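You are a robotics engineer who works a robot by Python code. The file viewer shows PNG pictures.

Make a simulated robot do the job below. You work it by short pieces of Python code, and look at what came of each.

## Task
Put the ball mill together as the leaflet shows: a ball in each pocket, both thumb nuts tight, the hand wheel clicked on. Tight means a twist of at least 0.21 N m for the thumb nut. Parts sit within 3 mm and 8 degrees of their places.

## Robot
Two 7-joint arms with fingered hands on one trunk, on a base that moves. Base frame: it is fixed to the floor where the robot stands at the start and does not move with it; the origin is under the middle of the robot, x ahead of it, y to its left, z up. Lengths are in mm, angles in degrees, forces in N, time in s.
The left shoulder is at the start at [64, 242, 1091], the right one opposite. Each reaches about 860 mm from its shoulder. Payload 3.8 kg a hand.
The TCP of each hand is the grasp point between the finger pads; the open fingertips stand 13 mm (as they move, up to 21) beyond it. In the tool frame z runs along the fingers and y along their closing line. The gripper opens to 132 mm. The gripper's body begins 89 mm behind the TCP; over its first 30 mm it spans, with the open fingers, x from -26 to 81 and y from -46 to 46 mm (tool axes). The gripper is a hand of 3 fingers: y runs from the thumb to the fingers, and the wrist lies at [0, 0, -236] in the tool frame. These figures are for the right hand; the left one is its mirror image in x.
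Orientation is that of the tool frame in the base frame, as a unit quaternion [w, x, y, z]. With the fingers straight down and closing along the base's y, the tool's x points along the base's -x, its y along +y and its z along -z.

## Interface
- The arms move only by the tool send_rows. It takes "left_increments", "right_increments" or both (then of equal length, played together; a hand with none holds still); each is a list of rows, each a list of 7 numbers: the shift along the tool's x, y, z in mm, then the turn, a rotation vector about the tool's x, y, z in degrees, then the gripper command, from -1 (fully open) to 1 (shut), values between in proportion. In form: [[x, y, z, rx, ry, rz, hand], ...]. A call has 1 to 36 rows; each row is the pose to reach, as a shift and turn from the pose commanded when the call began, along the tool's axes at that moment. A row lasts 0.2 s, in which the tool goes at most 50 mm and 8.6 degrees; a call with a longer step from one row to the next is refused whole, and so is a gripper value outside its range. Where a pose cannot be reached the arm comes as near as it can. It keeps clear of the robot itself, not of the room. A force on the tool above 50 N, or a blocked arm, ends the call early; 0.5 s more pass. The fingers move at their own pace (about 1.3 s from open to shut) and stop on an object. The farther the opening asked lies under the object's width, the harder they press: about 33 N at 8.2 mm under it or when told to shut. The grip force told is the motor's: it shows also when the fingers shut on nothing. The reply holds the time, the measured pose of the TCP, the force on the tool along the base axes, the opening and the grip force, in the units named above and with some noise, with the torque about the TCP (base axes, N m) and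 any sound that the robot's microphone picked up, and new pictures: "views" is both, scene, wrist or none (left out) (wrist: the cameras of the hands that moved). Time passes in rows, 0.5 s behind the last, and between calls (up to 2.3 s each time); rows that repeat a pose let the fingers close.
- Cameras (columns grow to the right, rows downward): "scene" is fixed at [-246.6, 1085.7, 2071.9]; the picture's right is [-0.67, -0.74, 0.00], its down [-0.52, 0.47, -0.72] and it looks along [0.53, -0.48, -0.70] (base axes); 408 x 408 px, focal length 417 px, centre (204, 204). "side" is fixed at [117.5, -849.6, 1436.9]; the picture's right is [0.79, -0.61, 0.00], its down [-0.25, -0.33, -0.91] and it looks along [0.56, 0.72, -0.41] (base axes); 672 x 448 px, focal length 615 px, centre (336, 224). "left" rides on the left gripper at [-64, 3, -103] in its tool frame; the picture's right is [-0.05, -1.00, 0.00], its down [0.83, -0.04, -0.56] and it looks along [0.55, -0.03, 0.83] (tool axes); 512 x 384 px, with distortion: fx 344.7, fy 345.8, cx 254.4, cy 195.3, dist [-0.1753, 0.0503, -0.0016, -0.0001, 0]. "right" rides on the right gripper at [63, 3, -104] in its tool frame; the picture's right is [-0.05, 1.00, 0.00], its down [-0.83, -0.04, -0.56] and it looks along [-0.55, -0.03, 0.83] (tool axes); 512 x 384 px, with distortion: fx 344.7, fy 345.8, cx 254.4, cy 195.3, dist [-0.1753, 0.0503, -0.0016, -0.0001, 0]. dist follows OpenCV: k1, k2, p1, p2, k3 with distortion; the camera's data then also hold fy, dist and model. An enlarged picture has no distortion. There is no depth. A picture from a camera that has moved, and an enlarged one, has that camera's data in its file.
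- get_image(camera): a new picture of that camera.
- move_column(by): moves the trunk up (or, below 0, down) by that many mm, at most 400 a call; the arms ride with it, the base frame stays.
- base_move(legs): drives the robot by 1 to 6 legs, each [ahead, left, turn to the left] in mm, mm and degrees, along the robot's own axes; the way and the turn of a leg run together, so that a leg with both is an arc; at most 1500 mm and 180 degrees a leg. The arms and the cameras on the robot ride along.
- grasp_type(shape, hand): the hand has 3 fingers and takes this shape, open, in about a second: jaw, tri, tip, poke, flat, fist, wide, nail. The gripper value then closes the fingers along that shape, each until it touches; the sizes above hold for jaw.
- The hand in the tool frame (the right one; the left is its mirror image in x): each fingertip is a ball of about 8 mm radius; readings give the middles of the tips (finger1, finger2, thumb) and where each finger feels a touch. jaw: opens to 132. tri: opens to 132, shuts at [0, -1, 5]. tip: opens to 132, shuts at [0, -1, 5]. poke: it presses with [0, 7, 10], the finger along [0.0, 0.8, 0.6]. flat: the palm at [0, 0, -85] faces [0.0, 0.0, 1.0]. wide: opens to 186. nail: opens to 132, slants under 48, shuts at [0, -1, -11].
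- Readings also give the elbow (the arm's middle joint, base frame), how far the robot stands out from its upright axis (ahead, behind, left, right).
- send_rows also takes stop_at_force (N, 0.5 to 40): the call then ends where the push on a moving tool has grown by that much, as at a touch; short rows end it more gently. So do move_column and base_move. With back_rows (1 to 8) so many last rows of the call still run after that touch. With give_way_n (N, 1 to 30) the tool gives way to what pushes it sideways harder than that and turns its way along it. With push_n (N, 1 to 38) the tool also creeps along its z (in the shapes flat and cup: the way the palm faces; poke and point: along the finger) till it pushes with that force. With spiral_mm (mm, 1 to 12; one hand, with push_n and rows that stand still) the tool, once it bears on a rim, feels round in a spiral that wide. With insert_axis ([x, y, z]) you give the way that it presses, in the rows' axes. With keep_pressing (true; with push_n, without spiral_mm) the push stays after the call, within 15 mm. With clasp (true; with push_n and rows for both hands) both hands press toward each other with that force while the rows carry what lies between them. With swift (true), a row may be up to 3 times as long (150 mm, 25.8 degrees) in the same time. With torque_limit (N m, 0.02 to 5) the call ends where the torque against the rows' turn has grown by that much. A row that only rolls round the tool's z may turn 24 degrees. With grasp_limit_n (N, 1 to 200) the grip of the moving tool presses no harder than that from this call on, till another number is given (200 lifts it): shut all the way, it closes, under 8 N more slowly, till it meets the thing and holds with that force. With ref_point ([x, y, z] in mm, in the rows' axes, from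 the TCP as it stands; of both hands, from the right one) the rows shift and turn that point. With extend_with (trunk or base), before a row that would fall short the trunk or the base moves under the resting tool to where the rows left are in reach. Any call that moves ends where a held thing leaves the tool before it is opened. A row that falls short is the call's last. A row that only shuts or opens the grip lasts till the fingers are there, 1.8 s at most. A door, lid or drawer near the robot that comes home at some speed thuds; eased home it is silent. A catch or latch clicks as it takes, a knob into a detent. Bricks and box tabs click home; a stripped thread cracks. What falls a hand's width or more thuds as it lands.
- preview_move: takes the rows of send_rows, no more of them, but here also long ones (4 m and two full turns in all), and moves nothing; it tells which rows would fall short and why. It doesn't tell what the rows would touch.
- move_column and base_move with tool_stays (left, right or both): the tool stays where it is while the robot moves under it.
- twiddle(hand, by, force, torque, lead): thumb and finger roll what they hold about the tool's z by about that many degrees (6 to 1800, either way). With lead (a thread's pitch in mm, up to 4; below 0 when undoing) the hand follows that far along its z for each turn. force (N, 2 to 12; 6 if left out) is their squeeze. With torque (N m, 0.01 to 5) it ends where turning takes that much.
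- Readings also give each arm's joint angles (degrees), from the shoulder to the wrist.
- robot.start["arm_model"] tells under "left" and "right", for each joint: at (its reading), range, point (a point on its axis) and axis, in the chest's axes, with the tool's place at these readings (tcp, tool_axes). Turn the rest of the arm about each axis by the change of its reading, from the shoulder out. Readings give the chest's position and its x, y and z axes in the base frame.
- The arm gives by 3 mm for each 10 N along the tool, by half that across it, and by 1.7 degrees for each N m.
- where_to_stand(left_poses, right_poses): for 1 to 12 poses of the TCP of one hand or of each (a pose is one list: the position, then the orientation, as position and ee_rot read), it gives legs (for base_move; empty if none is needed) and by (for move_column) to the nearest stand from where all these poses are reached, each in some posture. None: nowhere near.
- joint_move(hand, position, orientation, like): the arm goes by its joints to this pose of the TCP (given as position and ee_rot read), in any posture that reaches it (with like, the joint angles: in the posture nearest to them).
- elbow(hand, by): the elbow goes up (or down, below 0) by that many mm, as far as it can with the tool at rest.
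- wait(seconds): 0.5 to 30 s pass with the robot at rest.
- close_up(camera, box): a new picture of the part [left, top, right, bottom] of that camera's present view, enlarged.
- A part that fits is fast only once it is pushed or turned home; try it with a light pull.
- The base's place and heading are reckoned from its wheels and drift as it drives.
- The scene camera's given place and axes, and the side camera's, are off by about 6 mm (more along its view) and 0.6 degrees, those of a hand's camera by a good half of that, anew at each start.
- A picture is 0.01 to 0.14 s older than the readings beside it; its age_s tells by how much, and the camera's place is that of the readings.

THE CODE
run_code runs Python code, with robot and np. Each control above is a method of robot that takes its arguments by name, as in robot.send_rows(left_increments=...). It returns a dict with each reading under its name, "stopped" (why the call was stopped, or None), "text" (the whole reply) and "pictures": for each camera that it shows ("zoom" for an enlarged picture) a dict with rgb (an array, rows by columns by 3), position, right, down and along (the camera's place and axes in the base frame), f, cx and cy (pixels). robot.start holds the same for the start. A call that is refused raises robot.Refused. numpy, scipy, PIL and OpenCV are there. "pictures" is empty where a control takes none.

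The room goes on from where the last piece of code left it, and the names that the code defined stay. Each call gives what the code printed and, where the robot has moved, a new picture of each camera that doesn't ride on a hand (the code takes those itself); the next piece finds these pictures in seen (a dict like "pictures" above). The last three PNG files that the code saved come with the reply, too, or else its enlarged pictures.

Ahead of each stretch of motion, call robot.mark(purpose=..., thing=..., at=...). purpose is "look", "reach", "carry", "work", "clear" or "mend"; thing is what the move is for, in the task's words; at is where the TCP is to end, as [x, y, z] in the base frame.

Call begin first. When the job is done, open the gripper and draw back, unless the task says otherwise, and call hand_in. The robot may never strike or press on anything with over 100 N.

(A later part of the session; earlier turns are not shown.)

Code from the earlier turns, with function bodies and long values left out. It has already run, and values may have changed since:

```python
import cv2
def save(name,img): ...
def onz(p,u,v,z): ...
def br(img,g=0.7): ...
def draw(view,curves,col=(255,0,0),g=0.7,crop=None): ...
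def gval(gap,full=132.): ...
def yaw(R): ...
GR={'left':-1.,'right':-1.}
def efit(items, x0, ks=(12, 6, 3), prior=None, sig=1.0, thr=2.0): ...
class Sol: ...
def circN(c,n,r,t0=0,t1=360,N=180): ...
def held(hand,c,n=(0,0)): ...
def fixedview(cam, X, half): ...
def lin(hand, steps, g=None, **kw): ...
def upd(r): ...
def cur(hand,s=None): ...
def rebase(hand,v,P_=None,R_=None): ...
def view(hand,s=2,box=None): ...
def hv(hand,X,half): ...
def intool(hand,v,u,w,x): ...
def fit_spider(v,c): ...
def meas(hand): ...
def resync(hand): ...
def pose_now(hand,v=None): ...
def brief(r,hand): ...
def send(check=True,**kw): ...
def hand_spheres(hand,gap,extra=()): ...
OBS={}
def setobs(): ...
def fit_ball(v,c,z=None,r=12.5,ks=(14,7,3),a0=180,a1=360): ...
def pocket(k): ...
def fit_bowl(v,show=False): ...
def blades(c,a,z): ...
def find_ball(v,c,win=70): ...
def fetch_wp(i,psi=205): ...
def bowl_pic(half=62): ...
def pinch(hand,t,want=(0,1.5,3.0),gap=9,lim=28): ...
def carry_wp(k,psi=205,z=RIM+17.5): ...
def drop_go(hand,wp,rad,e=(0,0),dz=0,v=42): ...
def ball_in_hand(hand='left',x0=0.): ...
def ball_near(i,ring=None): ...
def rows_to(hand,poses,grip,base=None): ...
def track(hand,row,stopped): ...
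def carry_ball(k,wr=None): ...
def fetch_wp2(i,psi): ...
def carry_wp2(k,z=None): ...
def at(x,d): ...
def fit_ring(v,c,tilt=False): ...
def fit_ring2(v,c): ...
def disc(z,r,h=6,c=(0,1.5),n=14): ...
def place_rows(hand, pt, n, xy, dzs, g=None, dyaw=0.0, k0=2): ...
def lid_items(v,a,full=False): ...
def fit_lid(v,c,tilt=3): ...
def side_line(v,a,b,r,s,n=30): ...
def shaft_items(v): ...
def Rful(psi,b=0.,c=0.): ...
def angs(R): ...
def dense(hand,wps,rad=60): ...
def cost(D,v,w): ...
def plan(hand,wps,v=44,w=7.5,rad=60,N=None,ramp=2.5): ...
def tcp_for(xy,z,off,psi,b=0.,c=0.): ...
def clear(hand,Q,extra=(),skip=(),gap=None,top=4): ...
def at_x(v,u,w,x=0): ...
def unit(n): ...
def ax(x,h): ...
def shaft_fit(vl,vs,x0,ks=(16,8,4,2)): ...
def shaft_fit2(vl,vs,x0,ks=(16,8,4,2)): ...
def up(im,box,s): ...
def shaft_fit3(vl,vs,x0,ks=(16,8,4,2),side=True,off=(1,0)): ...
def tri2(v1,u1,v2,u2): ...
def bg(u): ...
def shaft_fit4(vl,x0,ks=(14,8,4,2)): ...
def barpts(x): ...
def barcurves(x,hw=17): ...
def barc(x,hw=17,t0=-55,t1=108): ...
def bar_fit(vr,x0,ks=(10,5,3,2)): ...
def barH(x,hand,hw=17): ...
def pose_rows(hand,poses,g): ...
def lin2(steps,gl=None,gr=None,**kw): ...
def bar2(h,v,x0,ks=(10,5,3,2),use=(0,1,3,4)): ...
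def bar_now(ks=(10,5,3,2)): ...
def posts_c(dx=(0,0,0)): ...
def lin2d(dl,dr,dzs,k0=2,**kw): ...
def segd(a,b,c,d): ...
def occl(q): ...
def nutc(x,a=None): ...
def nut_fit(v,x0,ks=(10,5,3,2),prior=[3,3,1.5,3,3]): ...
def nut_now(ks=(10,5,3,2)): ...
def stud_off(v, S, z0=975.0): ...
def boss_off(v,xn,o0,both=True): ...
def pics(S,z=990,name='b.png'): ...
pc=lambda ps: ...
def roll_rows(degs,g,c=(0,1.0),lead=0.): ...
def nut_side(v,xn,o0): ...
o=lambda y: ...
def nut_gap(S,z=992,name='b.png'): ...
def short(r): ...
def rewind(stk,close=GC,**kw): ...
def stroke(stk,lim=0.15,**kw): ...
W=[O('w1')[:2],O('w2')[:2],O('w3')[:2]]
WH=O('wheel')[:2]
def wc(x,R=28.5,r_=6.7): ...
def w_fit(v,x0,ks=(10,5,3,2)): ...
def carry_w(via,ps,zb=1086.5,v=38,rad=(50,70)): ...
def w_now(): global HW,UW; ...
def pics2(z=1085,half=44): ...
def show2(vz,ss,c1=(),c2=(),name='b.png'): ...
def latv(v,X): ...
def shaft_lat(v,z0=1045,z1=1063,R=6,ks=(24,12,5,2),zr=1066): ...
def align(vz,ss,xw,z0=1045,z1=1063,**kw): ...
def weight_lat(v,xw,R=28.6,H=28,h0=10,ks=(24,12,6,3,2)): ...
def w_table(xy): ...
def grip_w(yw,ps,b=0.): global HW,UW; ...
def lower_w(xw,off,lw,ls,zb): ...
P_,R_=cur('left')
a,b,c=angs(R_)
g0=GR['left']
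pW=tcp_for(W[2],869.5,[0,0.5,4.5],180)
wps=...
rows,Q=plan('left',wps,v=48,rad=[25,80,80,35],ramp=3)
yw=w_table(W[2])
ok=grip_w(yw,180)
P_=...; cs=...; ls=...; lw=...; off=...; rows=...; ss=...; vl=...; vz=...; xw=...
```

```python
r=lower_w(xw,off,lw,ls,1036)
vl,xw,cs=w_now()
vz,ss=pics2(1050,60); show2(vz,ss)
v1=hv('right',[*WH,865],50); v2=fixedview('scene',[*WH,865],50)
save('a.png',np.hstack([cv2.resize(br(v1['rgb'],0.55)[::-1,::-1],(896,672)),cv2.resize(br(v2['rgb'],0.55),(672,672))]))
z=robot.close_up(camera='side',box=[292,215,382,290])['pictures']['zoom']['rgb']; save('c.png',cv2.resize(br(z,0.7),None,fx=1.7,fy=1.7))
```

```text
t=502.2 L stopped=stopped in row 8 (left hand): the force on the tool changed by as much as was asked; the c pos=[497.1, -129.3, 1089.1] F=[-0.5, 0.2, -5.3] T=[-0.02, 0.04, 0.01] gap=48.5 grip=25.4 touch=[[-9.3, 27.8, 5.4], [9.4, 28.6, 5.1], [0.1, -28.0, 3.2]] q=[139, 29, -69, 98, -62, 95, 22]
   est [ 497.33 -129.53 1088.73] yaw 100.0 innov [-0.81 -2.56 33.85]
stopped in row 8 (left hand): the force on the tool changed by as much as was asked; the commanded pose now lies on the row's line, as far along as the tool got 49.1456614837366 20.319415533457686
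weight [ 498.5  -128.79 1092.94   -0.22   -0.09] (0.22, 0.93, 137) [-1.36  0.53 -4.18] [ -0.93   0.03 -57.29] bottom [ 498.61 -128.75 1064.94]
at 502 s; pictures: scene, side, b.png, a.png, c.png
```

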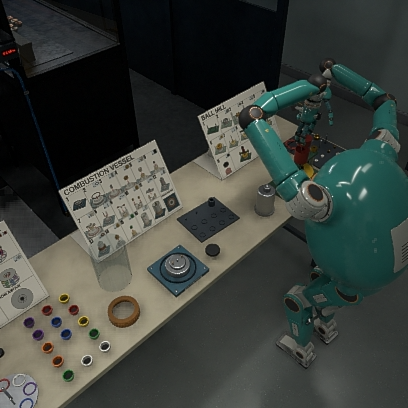

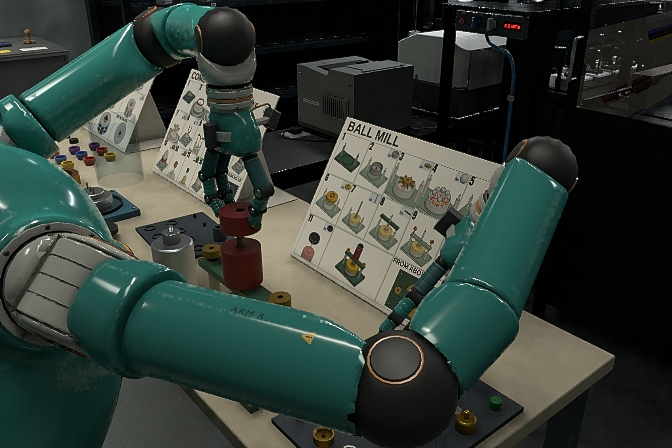

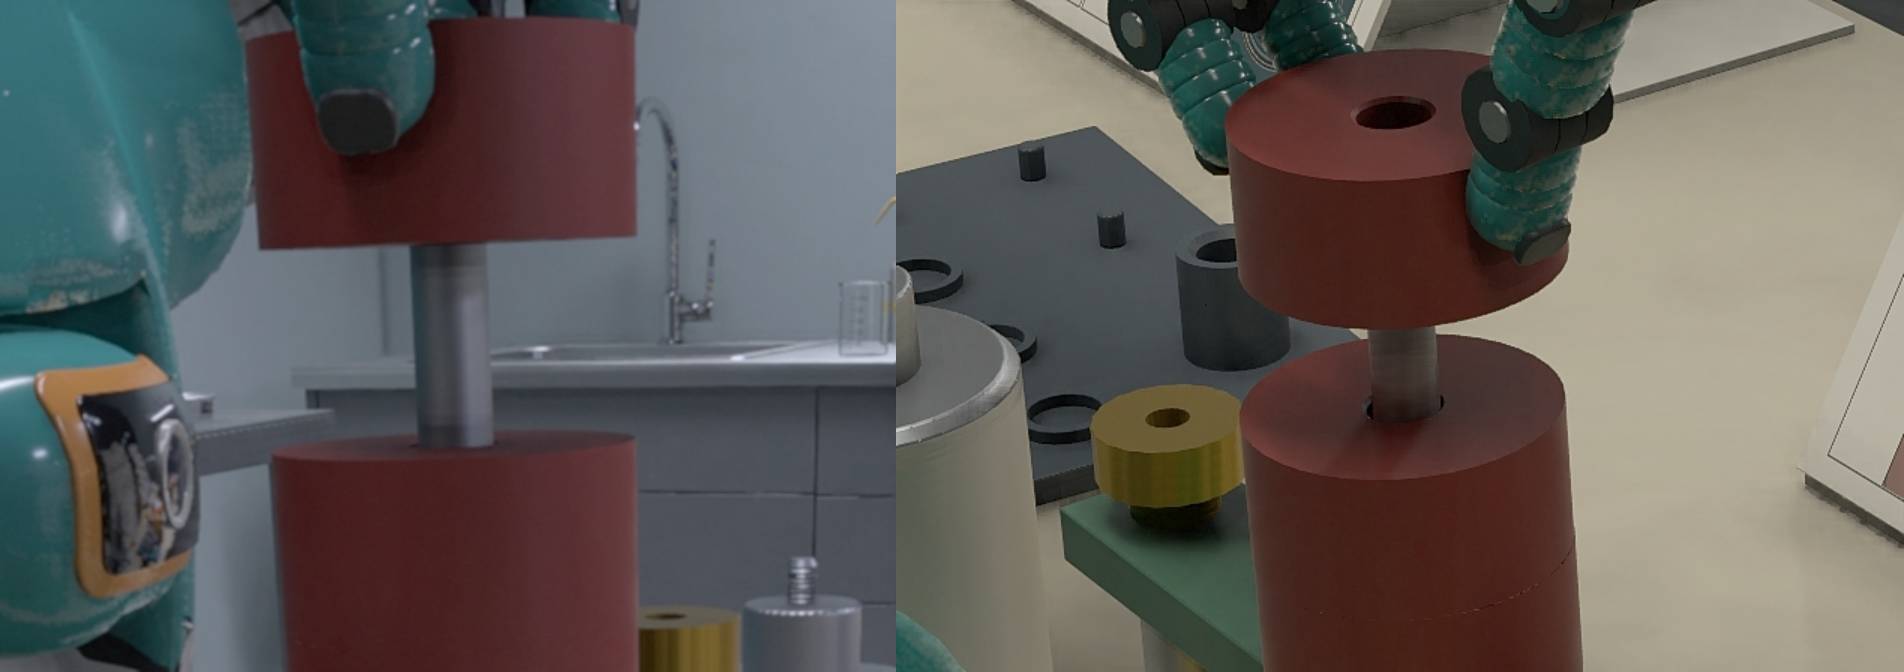

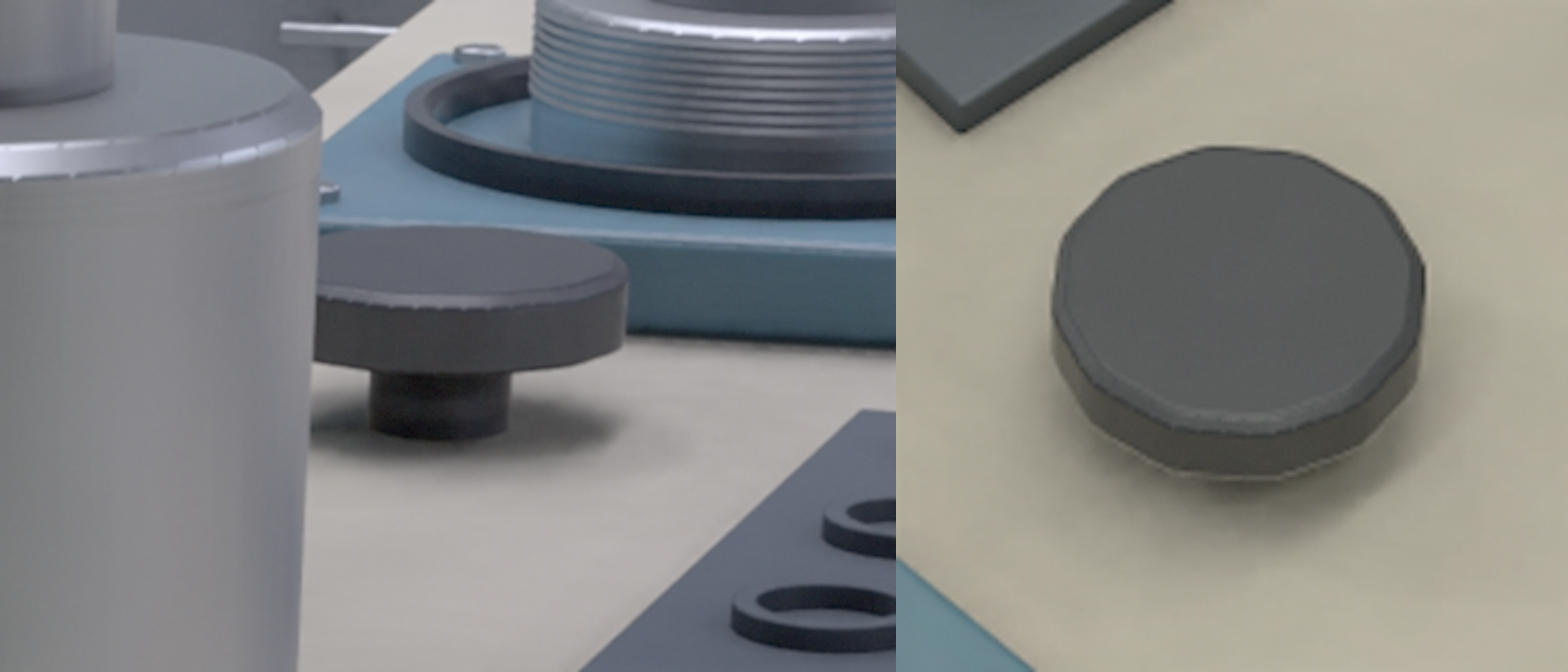

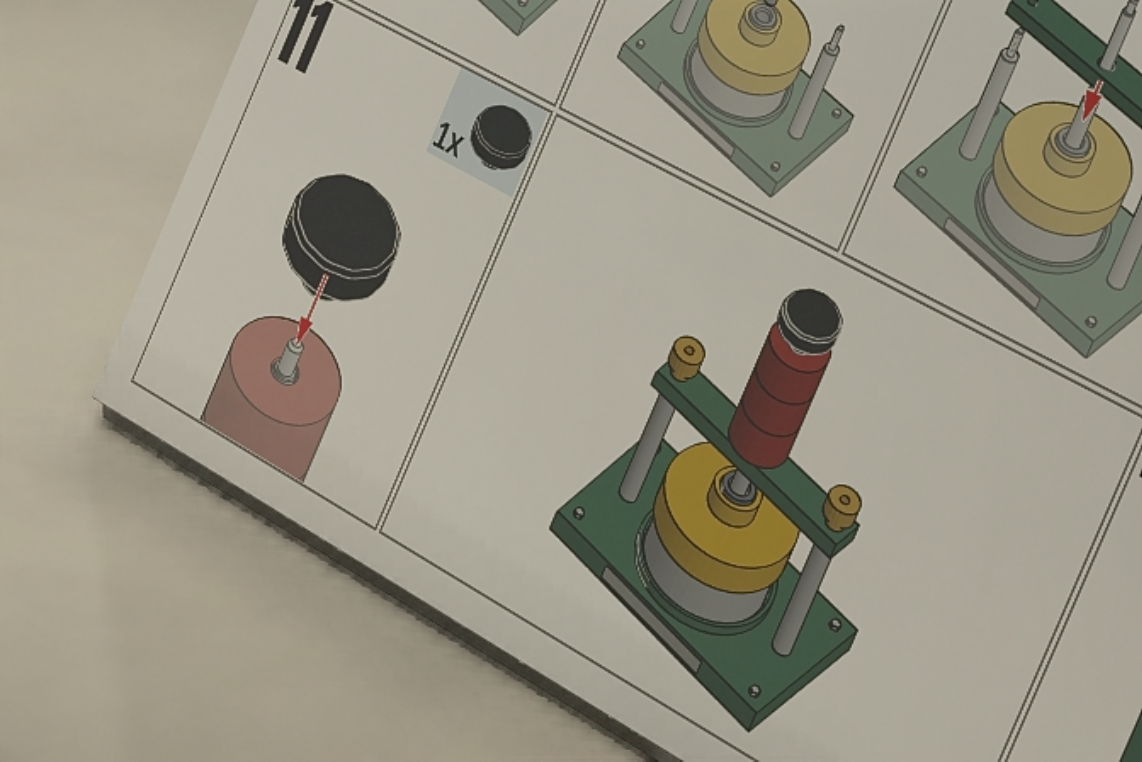

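```python
vz,ss=pics2(1068,44)
off,lw,ls=align(vz,ss,xw,z0=1041,z1=1052); print(meas('left')[0],cur('left')[0])
```

```text
[0.24 0.  ] (0.07, 1.0, 42) [0.25 0.   0.07 0.56] (0.14, 0.86, 42) [0.89 0.45 0.  ]
[0.47 0.1 ] (0.35, 0.79, 48) [ 1.24  0.11 -0.06  0.  ] (0.13, 0.95, 84) [ 0.89 -0.46  0.  ]
weight minus shaft [ 0.44 -0.83] lean weight [0.01 0.14] shaft [ 0.06 -0.11]
[ 497.33 -129.53 1088.73] [ 497.33 -129.53 1088.73]
at 502 s; pictures: b.png
```

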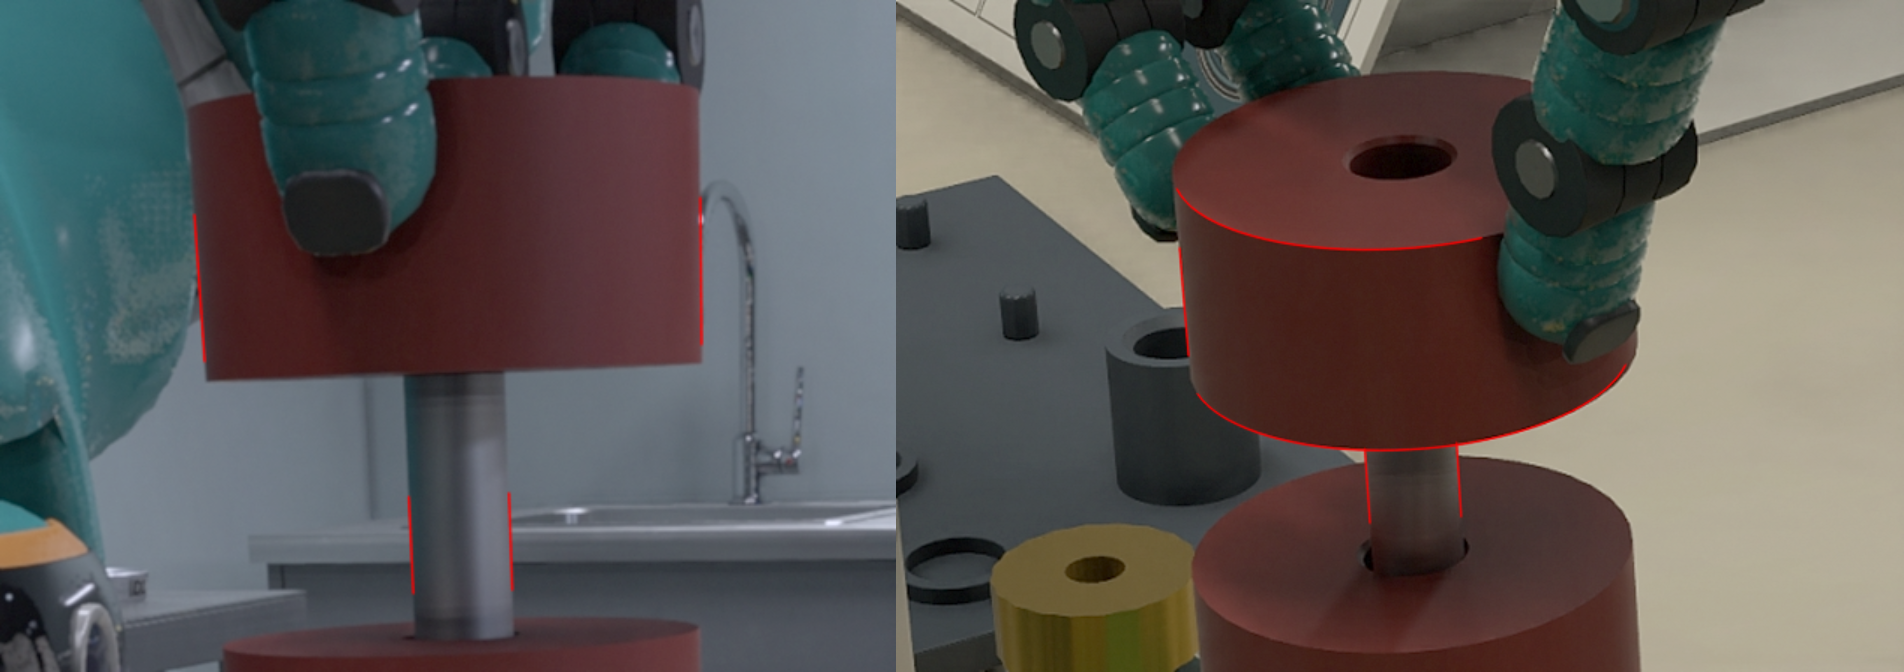

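```python
robot.mark(purpose='carry',thing='red weight',at=[497,-128,1060])
z0=cur('left')[0][2]
r=lin('left',[(-0.4,0.8,0.2)]+[(-0.5,1.0,-z) for z in(1,3,6.5,11,16,21,25,27.5,29,30.3,31.6,33)],stop_at_force=7); print(r['stopped'],z0-cur('left')[0][2])
vl,xw,cs=w_now()
vz,ss=pics2(1050,60); show2(vz,ss)
v1=hv('right',[*WH,865],50); v2=fixedview('scene',[*WH,865],50)
def whc(x,v):
    d=x[:3]-v['position']; az=np.degrees(np.arctan2(d[1],d[0]))
    return [circN(x[:3]-[0,0,1.5],[0,0],x[3],0,360,60),circN(x[:3]-[0,0,x[4]],[0,0],x[3],az+100,az+260,30),circN(np.r_[x[:2],851.3],[0,0],x[5],az+100,az+260,20)]
x0=np.r_[WH,876,28,12,10]
save('a.png',np.hstack([cv2.resize(draw(v1,whc(x0,v1),g=0.55)[::-1,::-1],(896,672)),cv2.resize(draw(v2,whc(x0,v2),g=0.55),(672,672))]))
```

```text
t=505.6 L stopped=stopped in row 13 (left hand): the force on the tool changed by as much as was asked; the  pos=[497.5, -127.3, 1061.1] F=[-0.4, -0.6, -4.6] T=[0.02, 0.02, -0.01] gap=48.5 grip=26.4 touch=[[-8.8, 27.8, 4.5], [9.5, 27.7, 4.8], [-0.7, -28.1, 3.5]] q=[137, 29, -71, 101, -64, 92, 24]
   est [ 497.18 -126.98 1059.85] yaw 100.0 innov [0.35 1.55 4.12]
stopped in row 13 (left hand): the force on the tool changed by as much as was asked; the commanded pose now lies on the row's line, as far along as the tool got 28.88059460533691
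weight [ 498.36 -126.24 1064.13   -0.37   -0.17] (0.24, 0.94, 116) [-1.38  0.52 -4.25] [ -0.76  -0.05 -57.3 ] bottom [ 498.54 -126.16 1036.13]
at 506 s; pictures: scene, side, b.png, a.png
```

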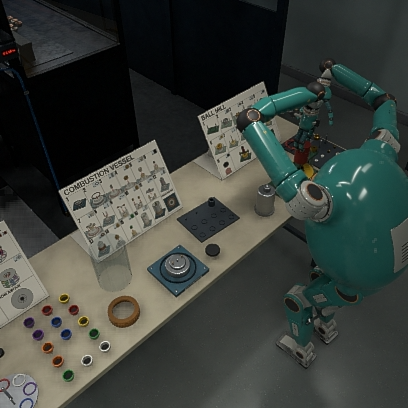

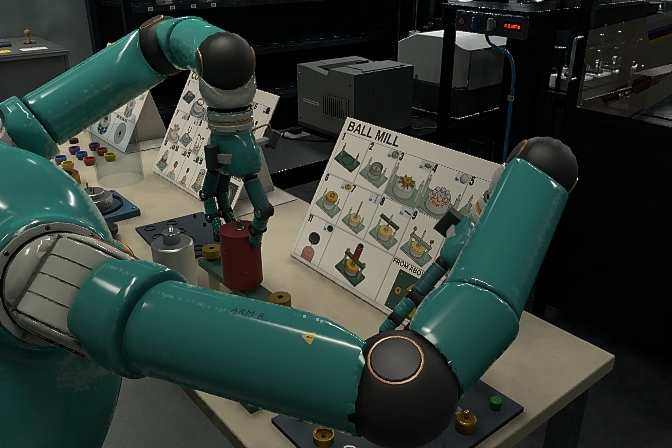

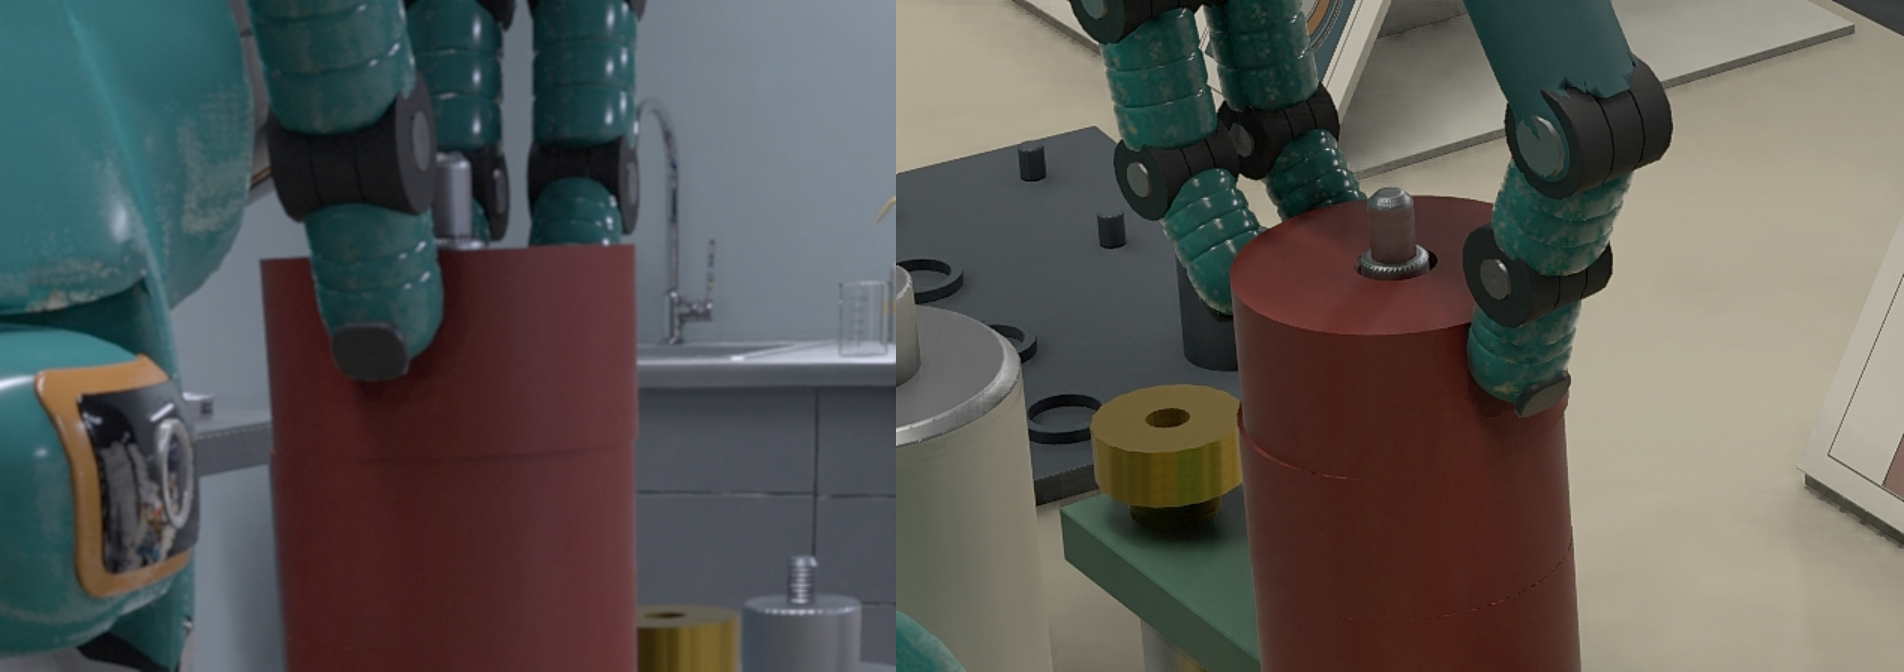

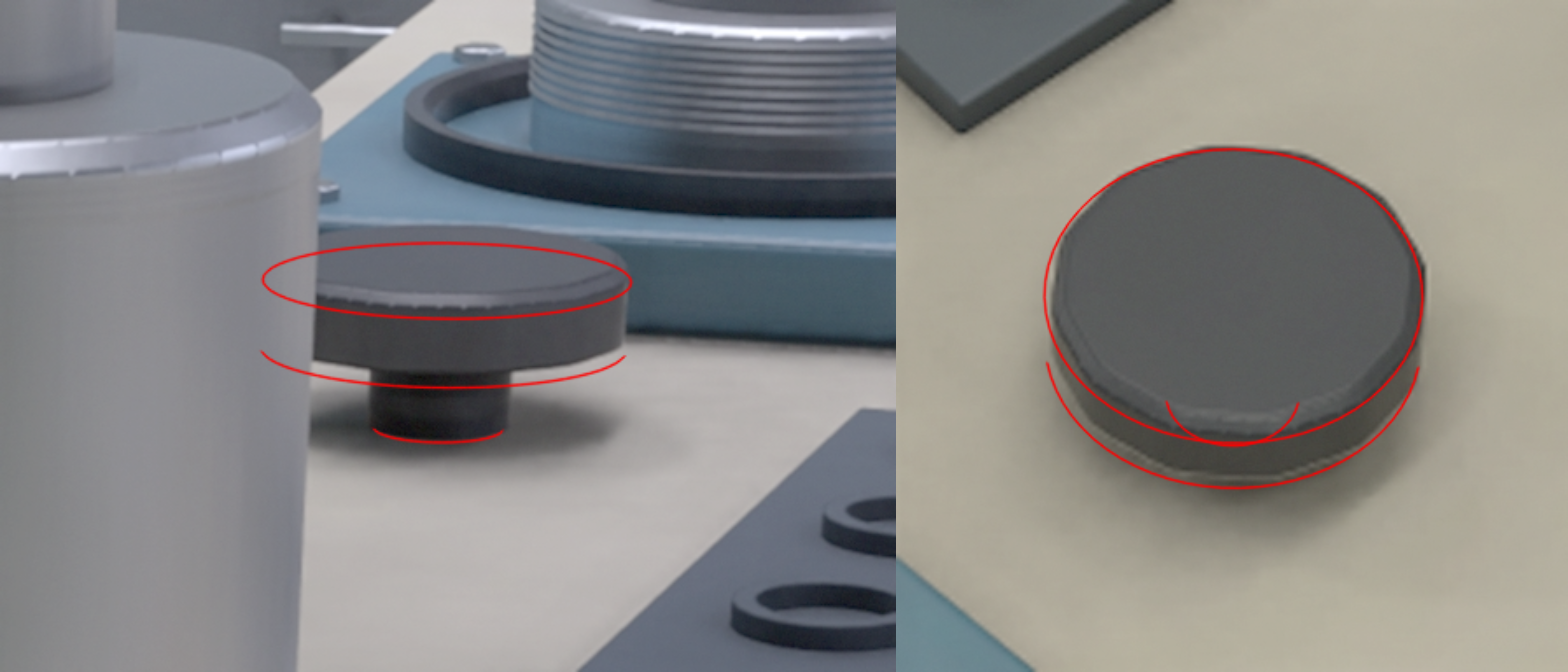

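```python
OBS['stack'][3]=1064
P_,R_=cur('left'); a,b,c=angs(R_); GR['left']=gval(70)
pW=tcp_for(WH,870.5,[0,0.5,4.5],105)
wps=[(P_+[4,0,55],a,gval(70),b,c),([540,60,1110],102),([510,370,1020],105,gval(74)),(pW+[6,0,95],105),(pW+[0,0,28],105)]
rows,Q=plan('left',wps,v=48,rad=[22,80,70,35],ramp=3); print(len(rows),clear('left',Q,top=5))
rows=[[0,0,0.4,0,0,0,gval(70)]]+rows
pv=robot.preview_move(left_increments=rows+[rows_to('left',[(pW,Rful(105))],[0])[0]])['text'].split('\n')[0]; print(pv)
if pv.startswith('every'):
    robot.mark(purpose='reach',thing='hand wheel',at=[float(v) for v in pW])
    r=send(left_increments=rows)
    vl=view('left',2)
    def gon(c,n,R,ph,N=12,k=8):
        a=np.radians(ph)+np.arange(N+1)*2*np.pi/N; V=np.stack([np.cos(a),np.sin(a)],1)*R; t=(np.arange(k)[:,None]+.5)/k
        Pp=np.vstack([V[i]*(1-t)+V[i+1]*t for i in range(N)]); u=unit(n); return np.c_[Pp,-(Pp@u[:2])/u[2]]+np.array(c)
    save('a.png',draw(vl,[circN(np.r_[WH,875.8],[0,0],27.5,0,360,60)],g=0.5))
    vz,ss=pics2(1030,80); show2(vz,ss)
```

```text
18 [('stack', (5.0, [497, -127, 1064])), ('firing base', (16.5, [457, 413, 903])), ('wheel', (18.1, [457, 413, 903])), ('shaft top', (25.3, [511, -81, 1114])), ('firing', (39.9, [457, 413, 903]))]
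every row is in reach
t=510.6 L pos=[456.6, 412.8, 903.6] F=[-0.2, -0.2, -0.4] T=[0.03, 0.0, 0.03] gap=72.4 grip=0.0 q=[95, 130, -86, 135, -79, 70, -51]
   est [456.84 412.63 903.21] yaw 105.0 innov [ 0.36 -0.    0.29]
at 511 s; pictures: scene, side, a.png, b.png
```

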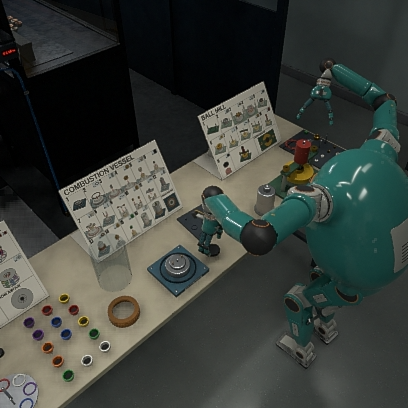

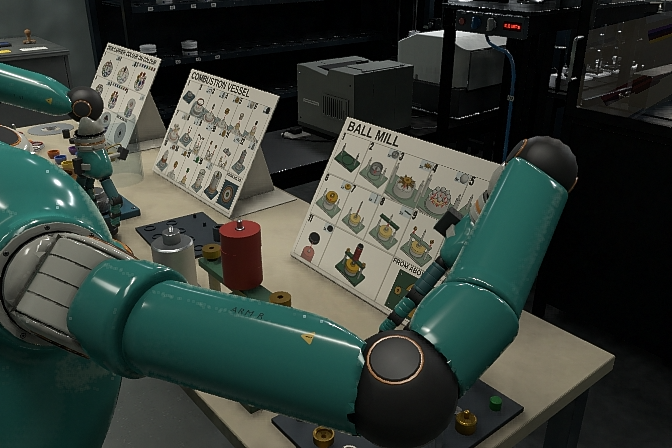

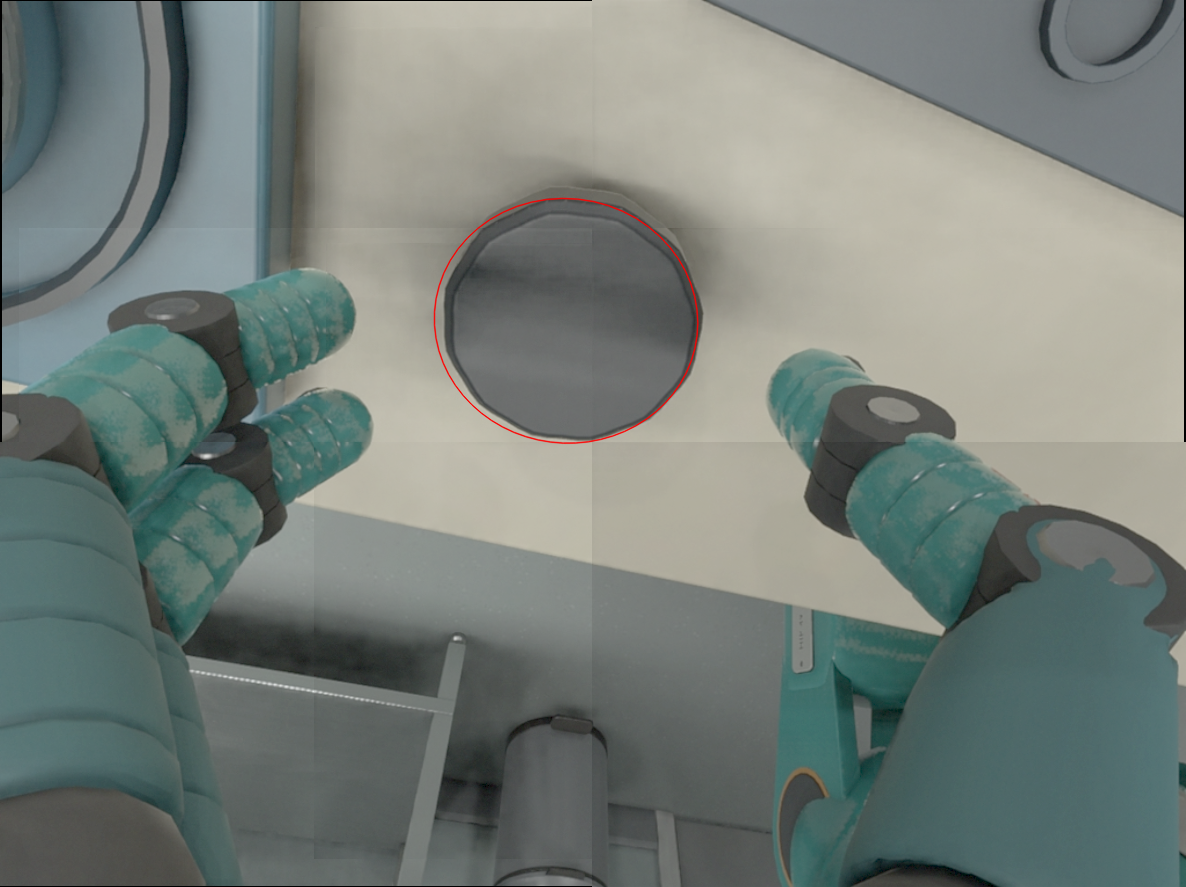

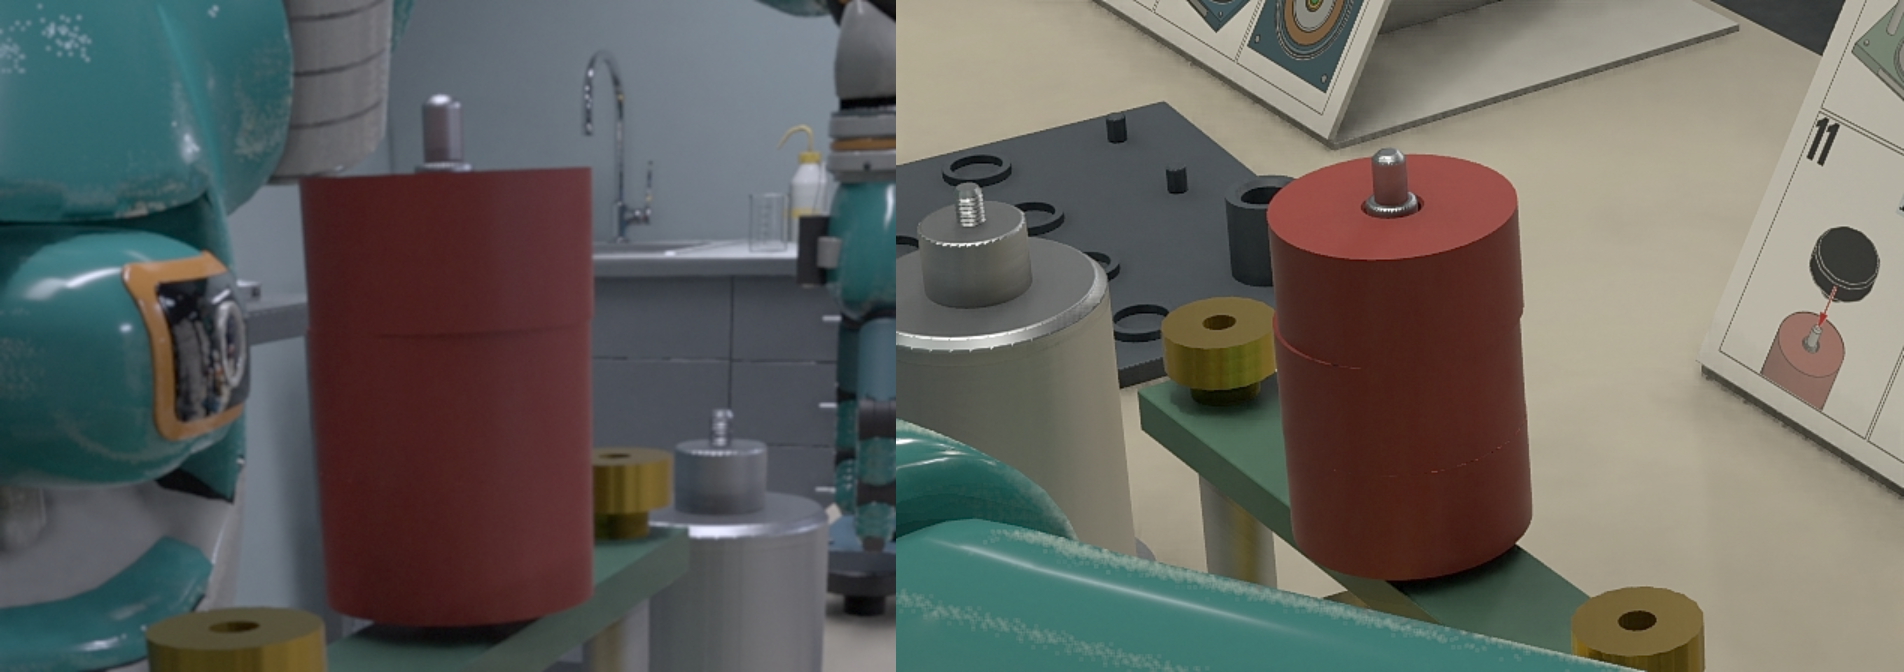

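```python
c=onz(vl,573,320,875.8); print(c)
best=[]
for N in(12,13,14,15,16):
    for ph in np.arange(0,360/N,6):
        it=[(vl,lambda y:gon(np.r_[y[:2],875.8],[0,0],y[2],y[3],N)),(vl,lambda y:gon(np.r_[y[:2],877.3],[0,0],y[4],y[3],N))]
        y,q,_=efit(it,[*c[:2],27.3,ph,25.2],ks=(4,2),prior=[2,2,1,10,1]); best.append((q[0],-q[1],N,y))
best.sort(key=lambda a:a[0]); print(best[:4]); N_,yh=best[0][2],best[0][3]
save('a.png',cv2.resize(draw(vl,[gon(np.r_[yh[:2],875.8],[0,0],yh[2],yh[3],N_),gon(np.r_[yh[:2],877.3],[0,0],yh[4],yh[3],N_)],g=0.5)[160:480,410:740],None,fx=3,fy=3))
```

```text
[459.83 412.68 875.8 ]
[(0.63, -0.63, 14, array([459.81, 412.53,  27.17,  12.49,  25.15])), (0.64, -0.61, 12, array([460.02, 412.64,  27.12,  12.38,  24.91])), (0.65, -0.65, 16, array([459.34, 412.67,  27.11,  14.77,  25.88])), (0.66, -0.65, 15, array([459.28, 412.3 ,  27.3 ,   4.49,  25.93]))]
at 511 s; pictures: a.png
```

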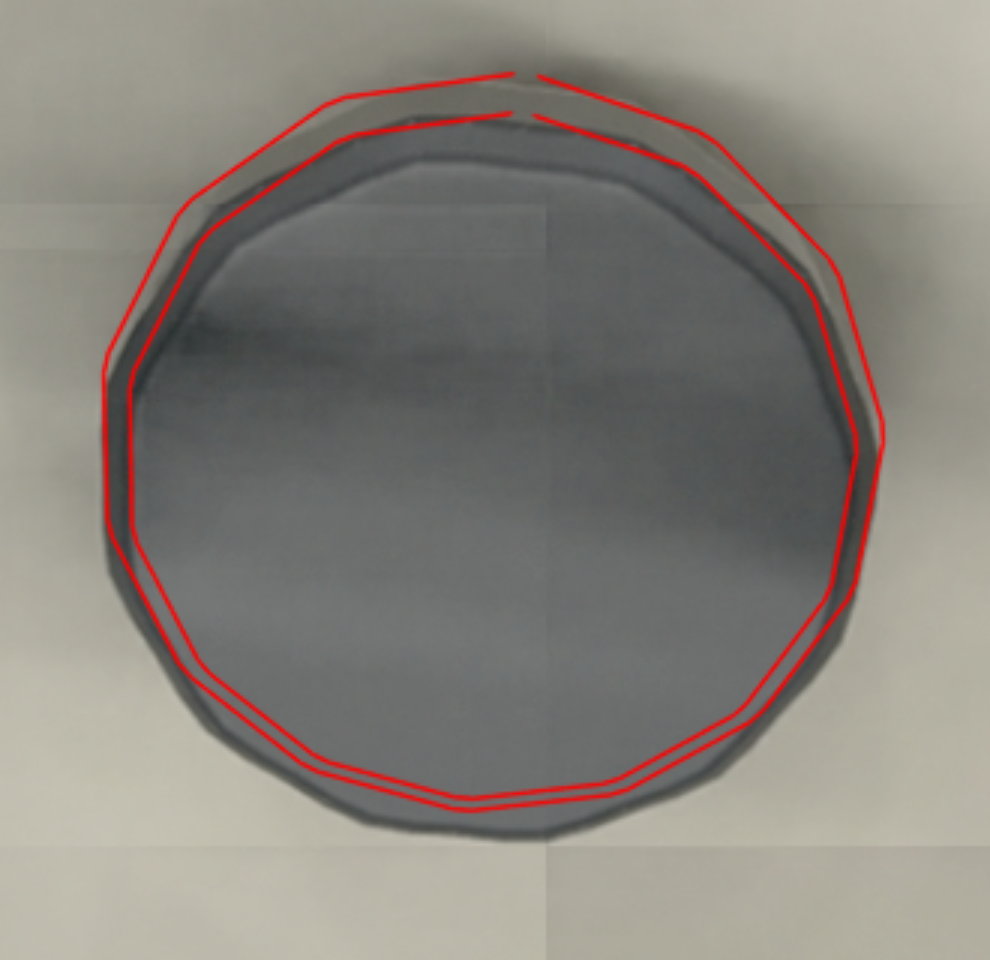

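```python
V=np.array([onz(vl,410+u/3,160+w/3,875.8) for u,w in[(415,120),(630,142),(810,275),(878,470),(842,640),(718,775),(550,840),(365,822),(208,730),(108,565),(108,380),(215,208)]])
c=V.mean(0); an=np.degrees(np.arctan2(V[:,1]-c[1],V[:,0]-c[0])); print(c,np.hypot(*(V-c)[:,:2].T),an%30)
it=[(vl,lambda y:gon(np.r_[y[:2],875.8],[0,0],y[2],y[3])),(vl,lambda y:gon(np.r_[y[:2],877.3],[0,0],y[4],y[3]))]
yh,q,_=efit(it,[*c[:2],27.3,np.median(an%30),25.2],ks=(3,2),prior=[2,2,1,10,1]); print(yh,q)
save('a.png',cv2.resize(draw(vl,[gon(np.r_[yh[:2],875.8],[0,0],yh[2],yh[3]),gon(np.r_[yh[:2],877.3],[0,0],yh[4],yh[3])],g=0.5)[160:480,410:740],None,fx=3,fy=3))
```

```text
[457.21 411.96 875.8 ] [27.17 27.13 27.24 27.17 27.33 27.19 27.35 27.15 27.21 27.23 27.27 27.44] [26.7  27.75 26.47 25.07 27.01 26.8  27.14 26.74 27.02 25.65 26.48 26.64]
[457.09 411.95  27.69  26.73  25.3 ] (0.33, 0.85, 195)
at 511 s; pictures: a.png
```

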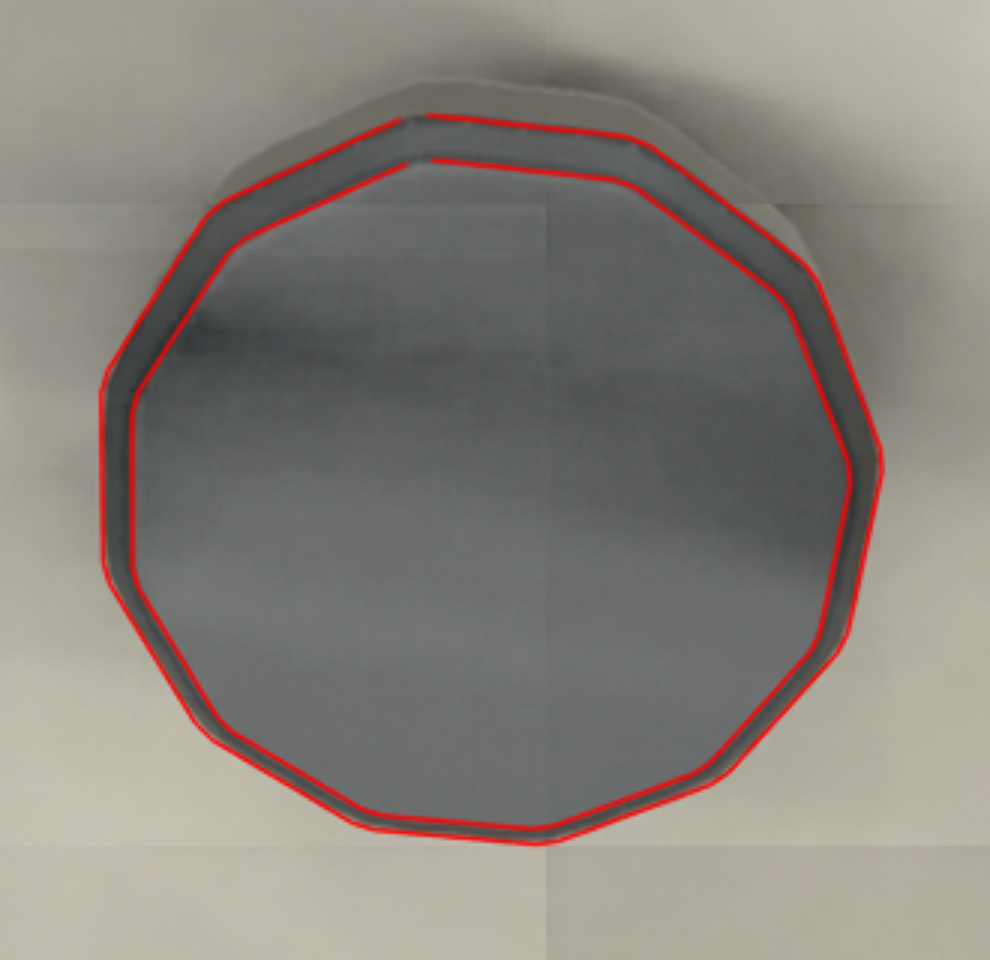

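```python
pW=tcp_for(yh[:2],871,[0,0.4,4.5],101.7)
rows,Q=plan('left',[(pW+[0,0,15],101.7,gval(68)),(pW,101.7)],v=9,rad=7); rows+=[rows[-1][:6]+[gval(38)]]*2
robot.mark(purpose='reach',thing='hand wheel',at=[float(v) for v in pW])
r=send(left_increments=rows); print(r['left_fingertips'])
def wh_fit(v,x0,ks=(8,4,2)):
    it=[(v,lambda x:gon(ax(x,1.5),x[3:5],27.69,x[5])),(v,lambda x:gon(x[:3],x[3:5],25.3,x[5]))]
    x,q,E=efit(it,x0,ks=ks,prior=[3,3,2,2,2,5]); return x,q,[i[1](x) for i in it]
vl=view('left',2); xh,q,cs=wh_fit(vl,[*yh[:2],877.3,0,0,yh[3]]); HW,UW=held('left',xh[:3],xh[3:5]); print(xh,q,HW,UW)
save('a.png',draw(vl,cs,g=0.55))
v1=hv('right',[*WH,865],50); save('b.png',cv2.resize(br(v1['rgb'],0.55)[::-1,::-1],(896,672)))
```

```text
t=513.2 L pos=[458.3, 412.5, 876.2] F=[0.1, -0.4, 0.4] Fm=[0.03, -0.02, -0.07] T=[-0.01, -0.01, -0.03] gap=47.7 grip=33.1 touch=[[-8.7, 27.0, 5.5], [11.1, 28.3, 5.5], [0.8, -26.3, 3.0]] q=[92, 128, -90, 135, -83, 65, -52]
   est [457.78 411.74 875.51] yaw 101.8 innov [1.32 0.4  0.02]
[[-11.5, 30.9, 5.3], [12.4, 32.1, 4.8], [0.7, -30.9, 2.5]]
[456.73 411.31 876.53   6.31  -3.19  25.35] (0.63, 0.66, 121) [ 1.11 -0.21 -1.01] [ -5.52  -4.33 -57.31]
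at 513 s; pictures: scene, side, a.png, b.png
```

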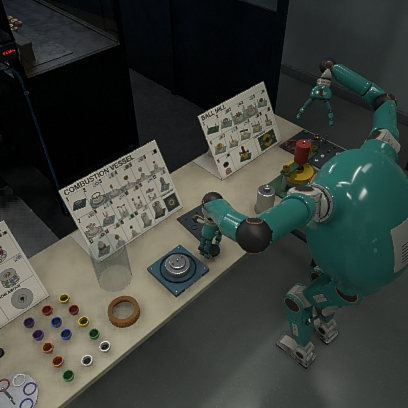

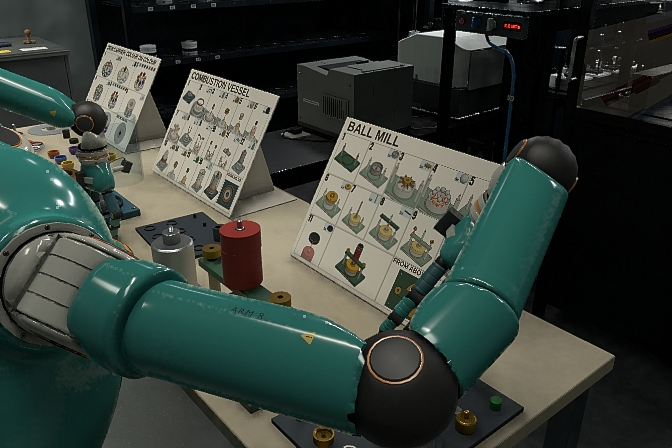

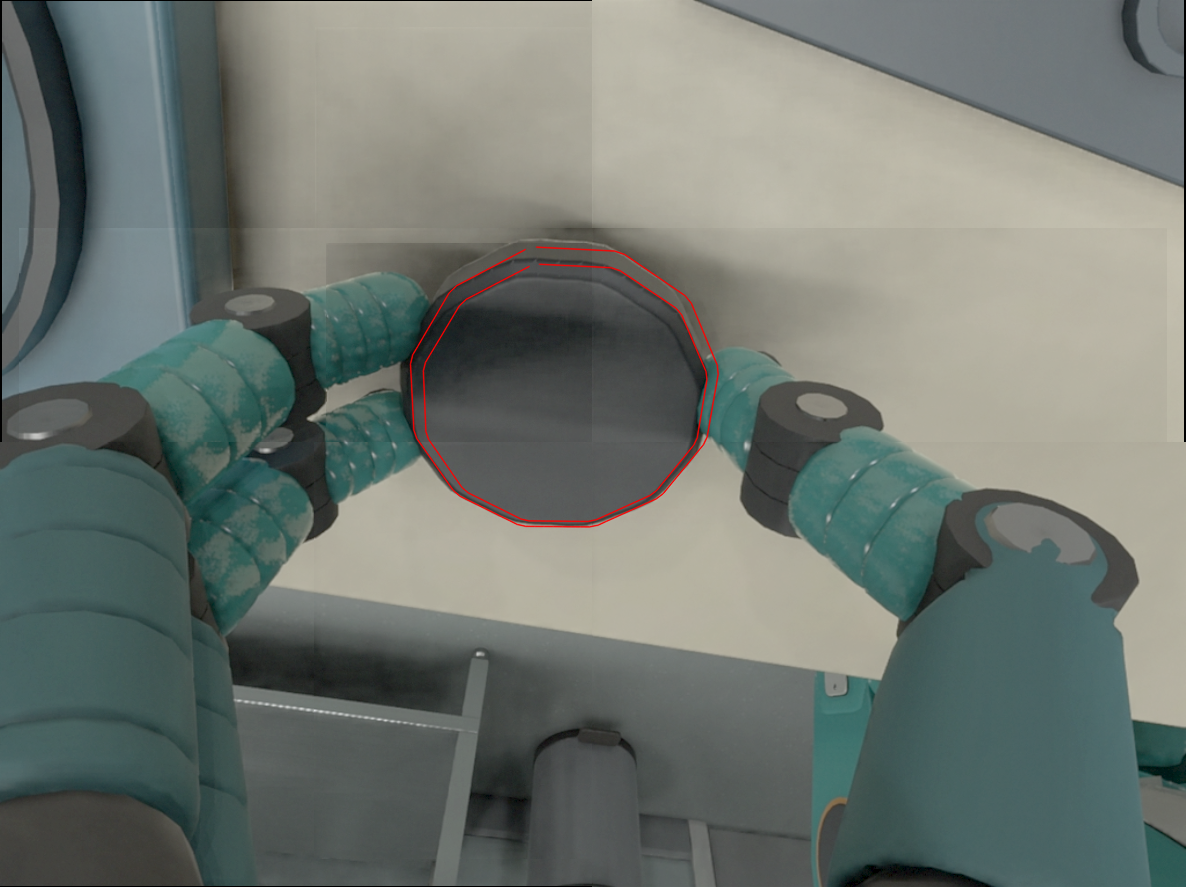

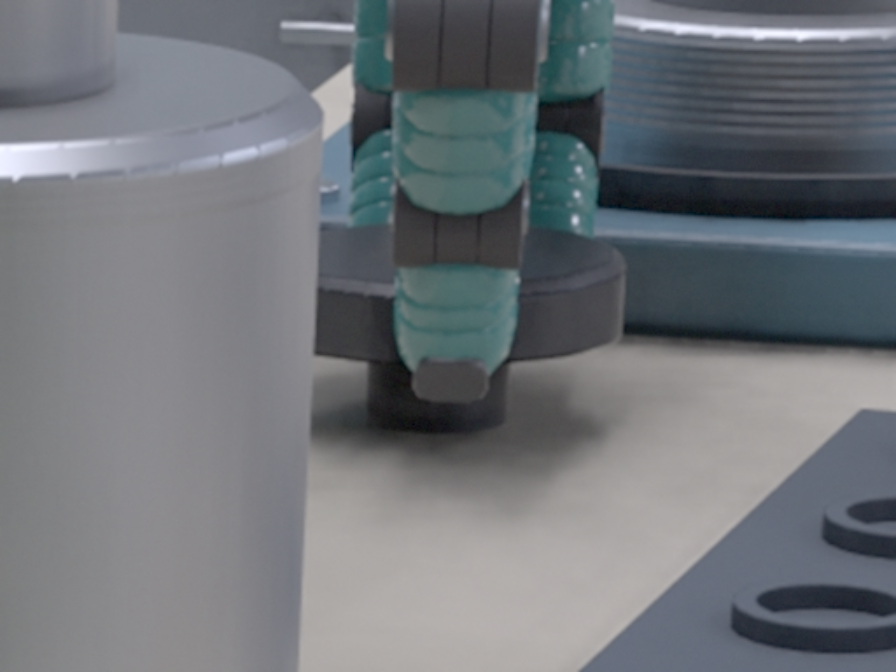

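```python
def wh_curves(x):
    a=yaw(cur('left')[1])-90; G=gon(ax(x,12),x[3:5],27.69,x[5]); an=(np.degrees(np.arctan2(G[:,1]-x[1],G[:,0]-x[0]))-a+180)%360-180
    k=np.where(np.abs(an)<44)[0]; k=k[np.argsort(an[k])]
    return [gon(ax(x,1.5),x[3:5],27.69,x[5]),gon(x[:3],x[3:5],25.3,x[5]),G[k]]
def wh_fit(v,x0,spread=1.0):
    it=[(v,lambda x,i=i:wh_curves(x)[i]) for i in range(3)]; res=[]
    for dx in(-1.5,0,1.5):
        for dy in(-1.2,0,1.2):
            for dz in(0,1.2):
                x,q,E=efit(it,np.array(x0,float)+spread*np.array([dx,dy,dz,0,0,0]),ks=(5,3,2),prior=[3,3,2,2,2,5]); res.append((-q[1]*q[2],q,x))
    res.sort(key=lambda a:a[0]); x=res[0][2]; return x,res[0][1],wh_curves(x)
xh,q,cs=wh_fit(vl,[456.5,412.8,877.5,0,2,yh[3]]); HW,UW=held('left',xh[:3],xh[3:5]); print(xh,q,HW,UW)
save('a.png',cv2.resize(draw(vl,cs,g=0.5)[220:550,380:740],None,fx=3,fy=3))
```

```text
Traceback (most recent call last):
  File "code179", line 12, in <module>
    xh,q,cs=wh_fit(vl,[456.5,412.8,877.5,0,2,yh[3]]); HW,UW=held('left',xh[:3],xh[3:5]); print(xh,q,HW,UW)
            ~~~~~~^^^^^^^^^^^^^^^^^^^^^^^^^^^^^^^^^^
  File "code179", line 10, in wh_fit
    x,q,E=efit(it,np.array(x0,float)+spread*np.array([dx,dy,dz,0,0,0]),ks=(5,3,2),prior=[3,3,2,2,2,5]); res.append((-q[1]*q[2],q,x))
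          ~~~~^^^^^^^^^^^^^^^^^^^^^^^^^^^^^^^^^^^^^^^^^^^^^^^^^^^^^^^^^^^^^^^^^^^^^^^^^^^^^^^^^^^^^^^^
  File "code19", line 39, in efit
    s=least_squares(f,x,loss='cauchy',f_scale=max(0.6,k/5)); x=s.x
  File "code19", line 36, in f
    r=[((proj(it[0],it[1](y))-e[0])*e[1]).sum(1)[e[2]] for it,e in zip(items,E)]
         ~~~~~~~~~~~~~~~~~~~~^~~~~
ValueError: operands could not be broadcast together with shapes (24,2) (23,2)
at 513 s; pictures: none, as the robot has not moved
```

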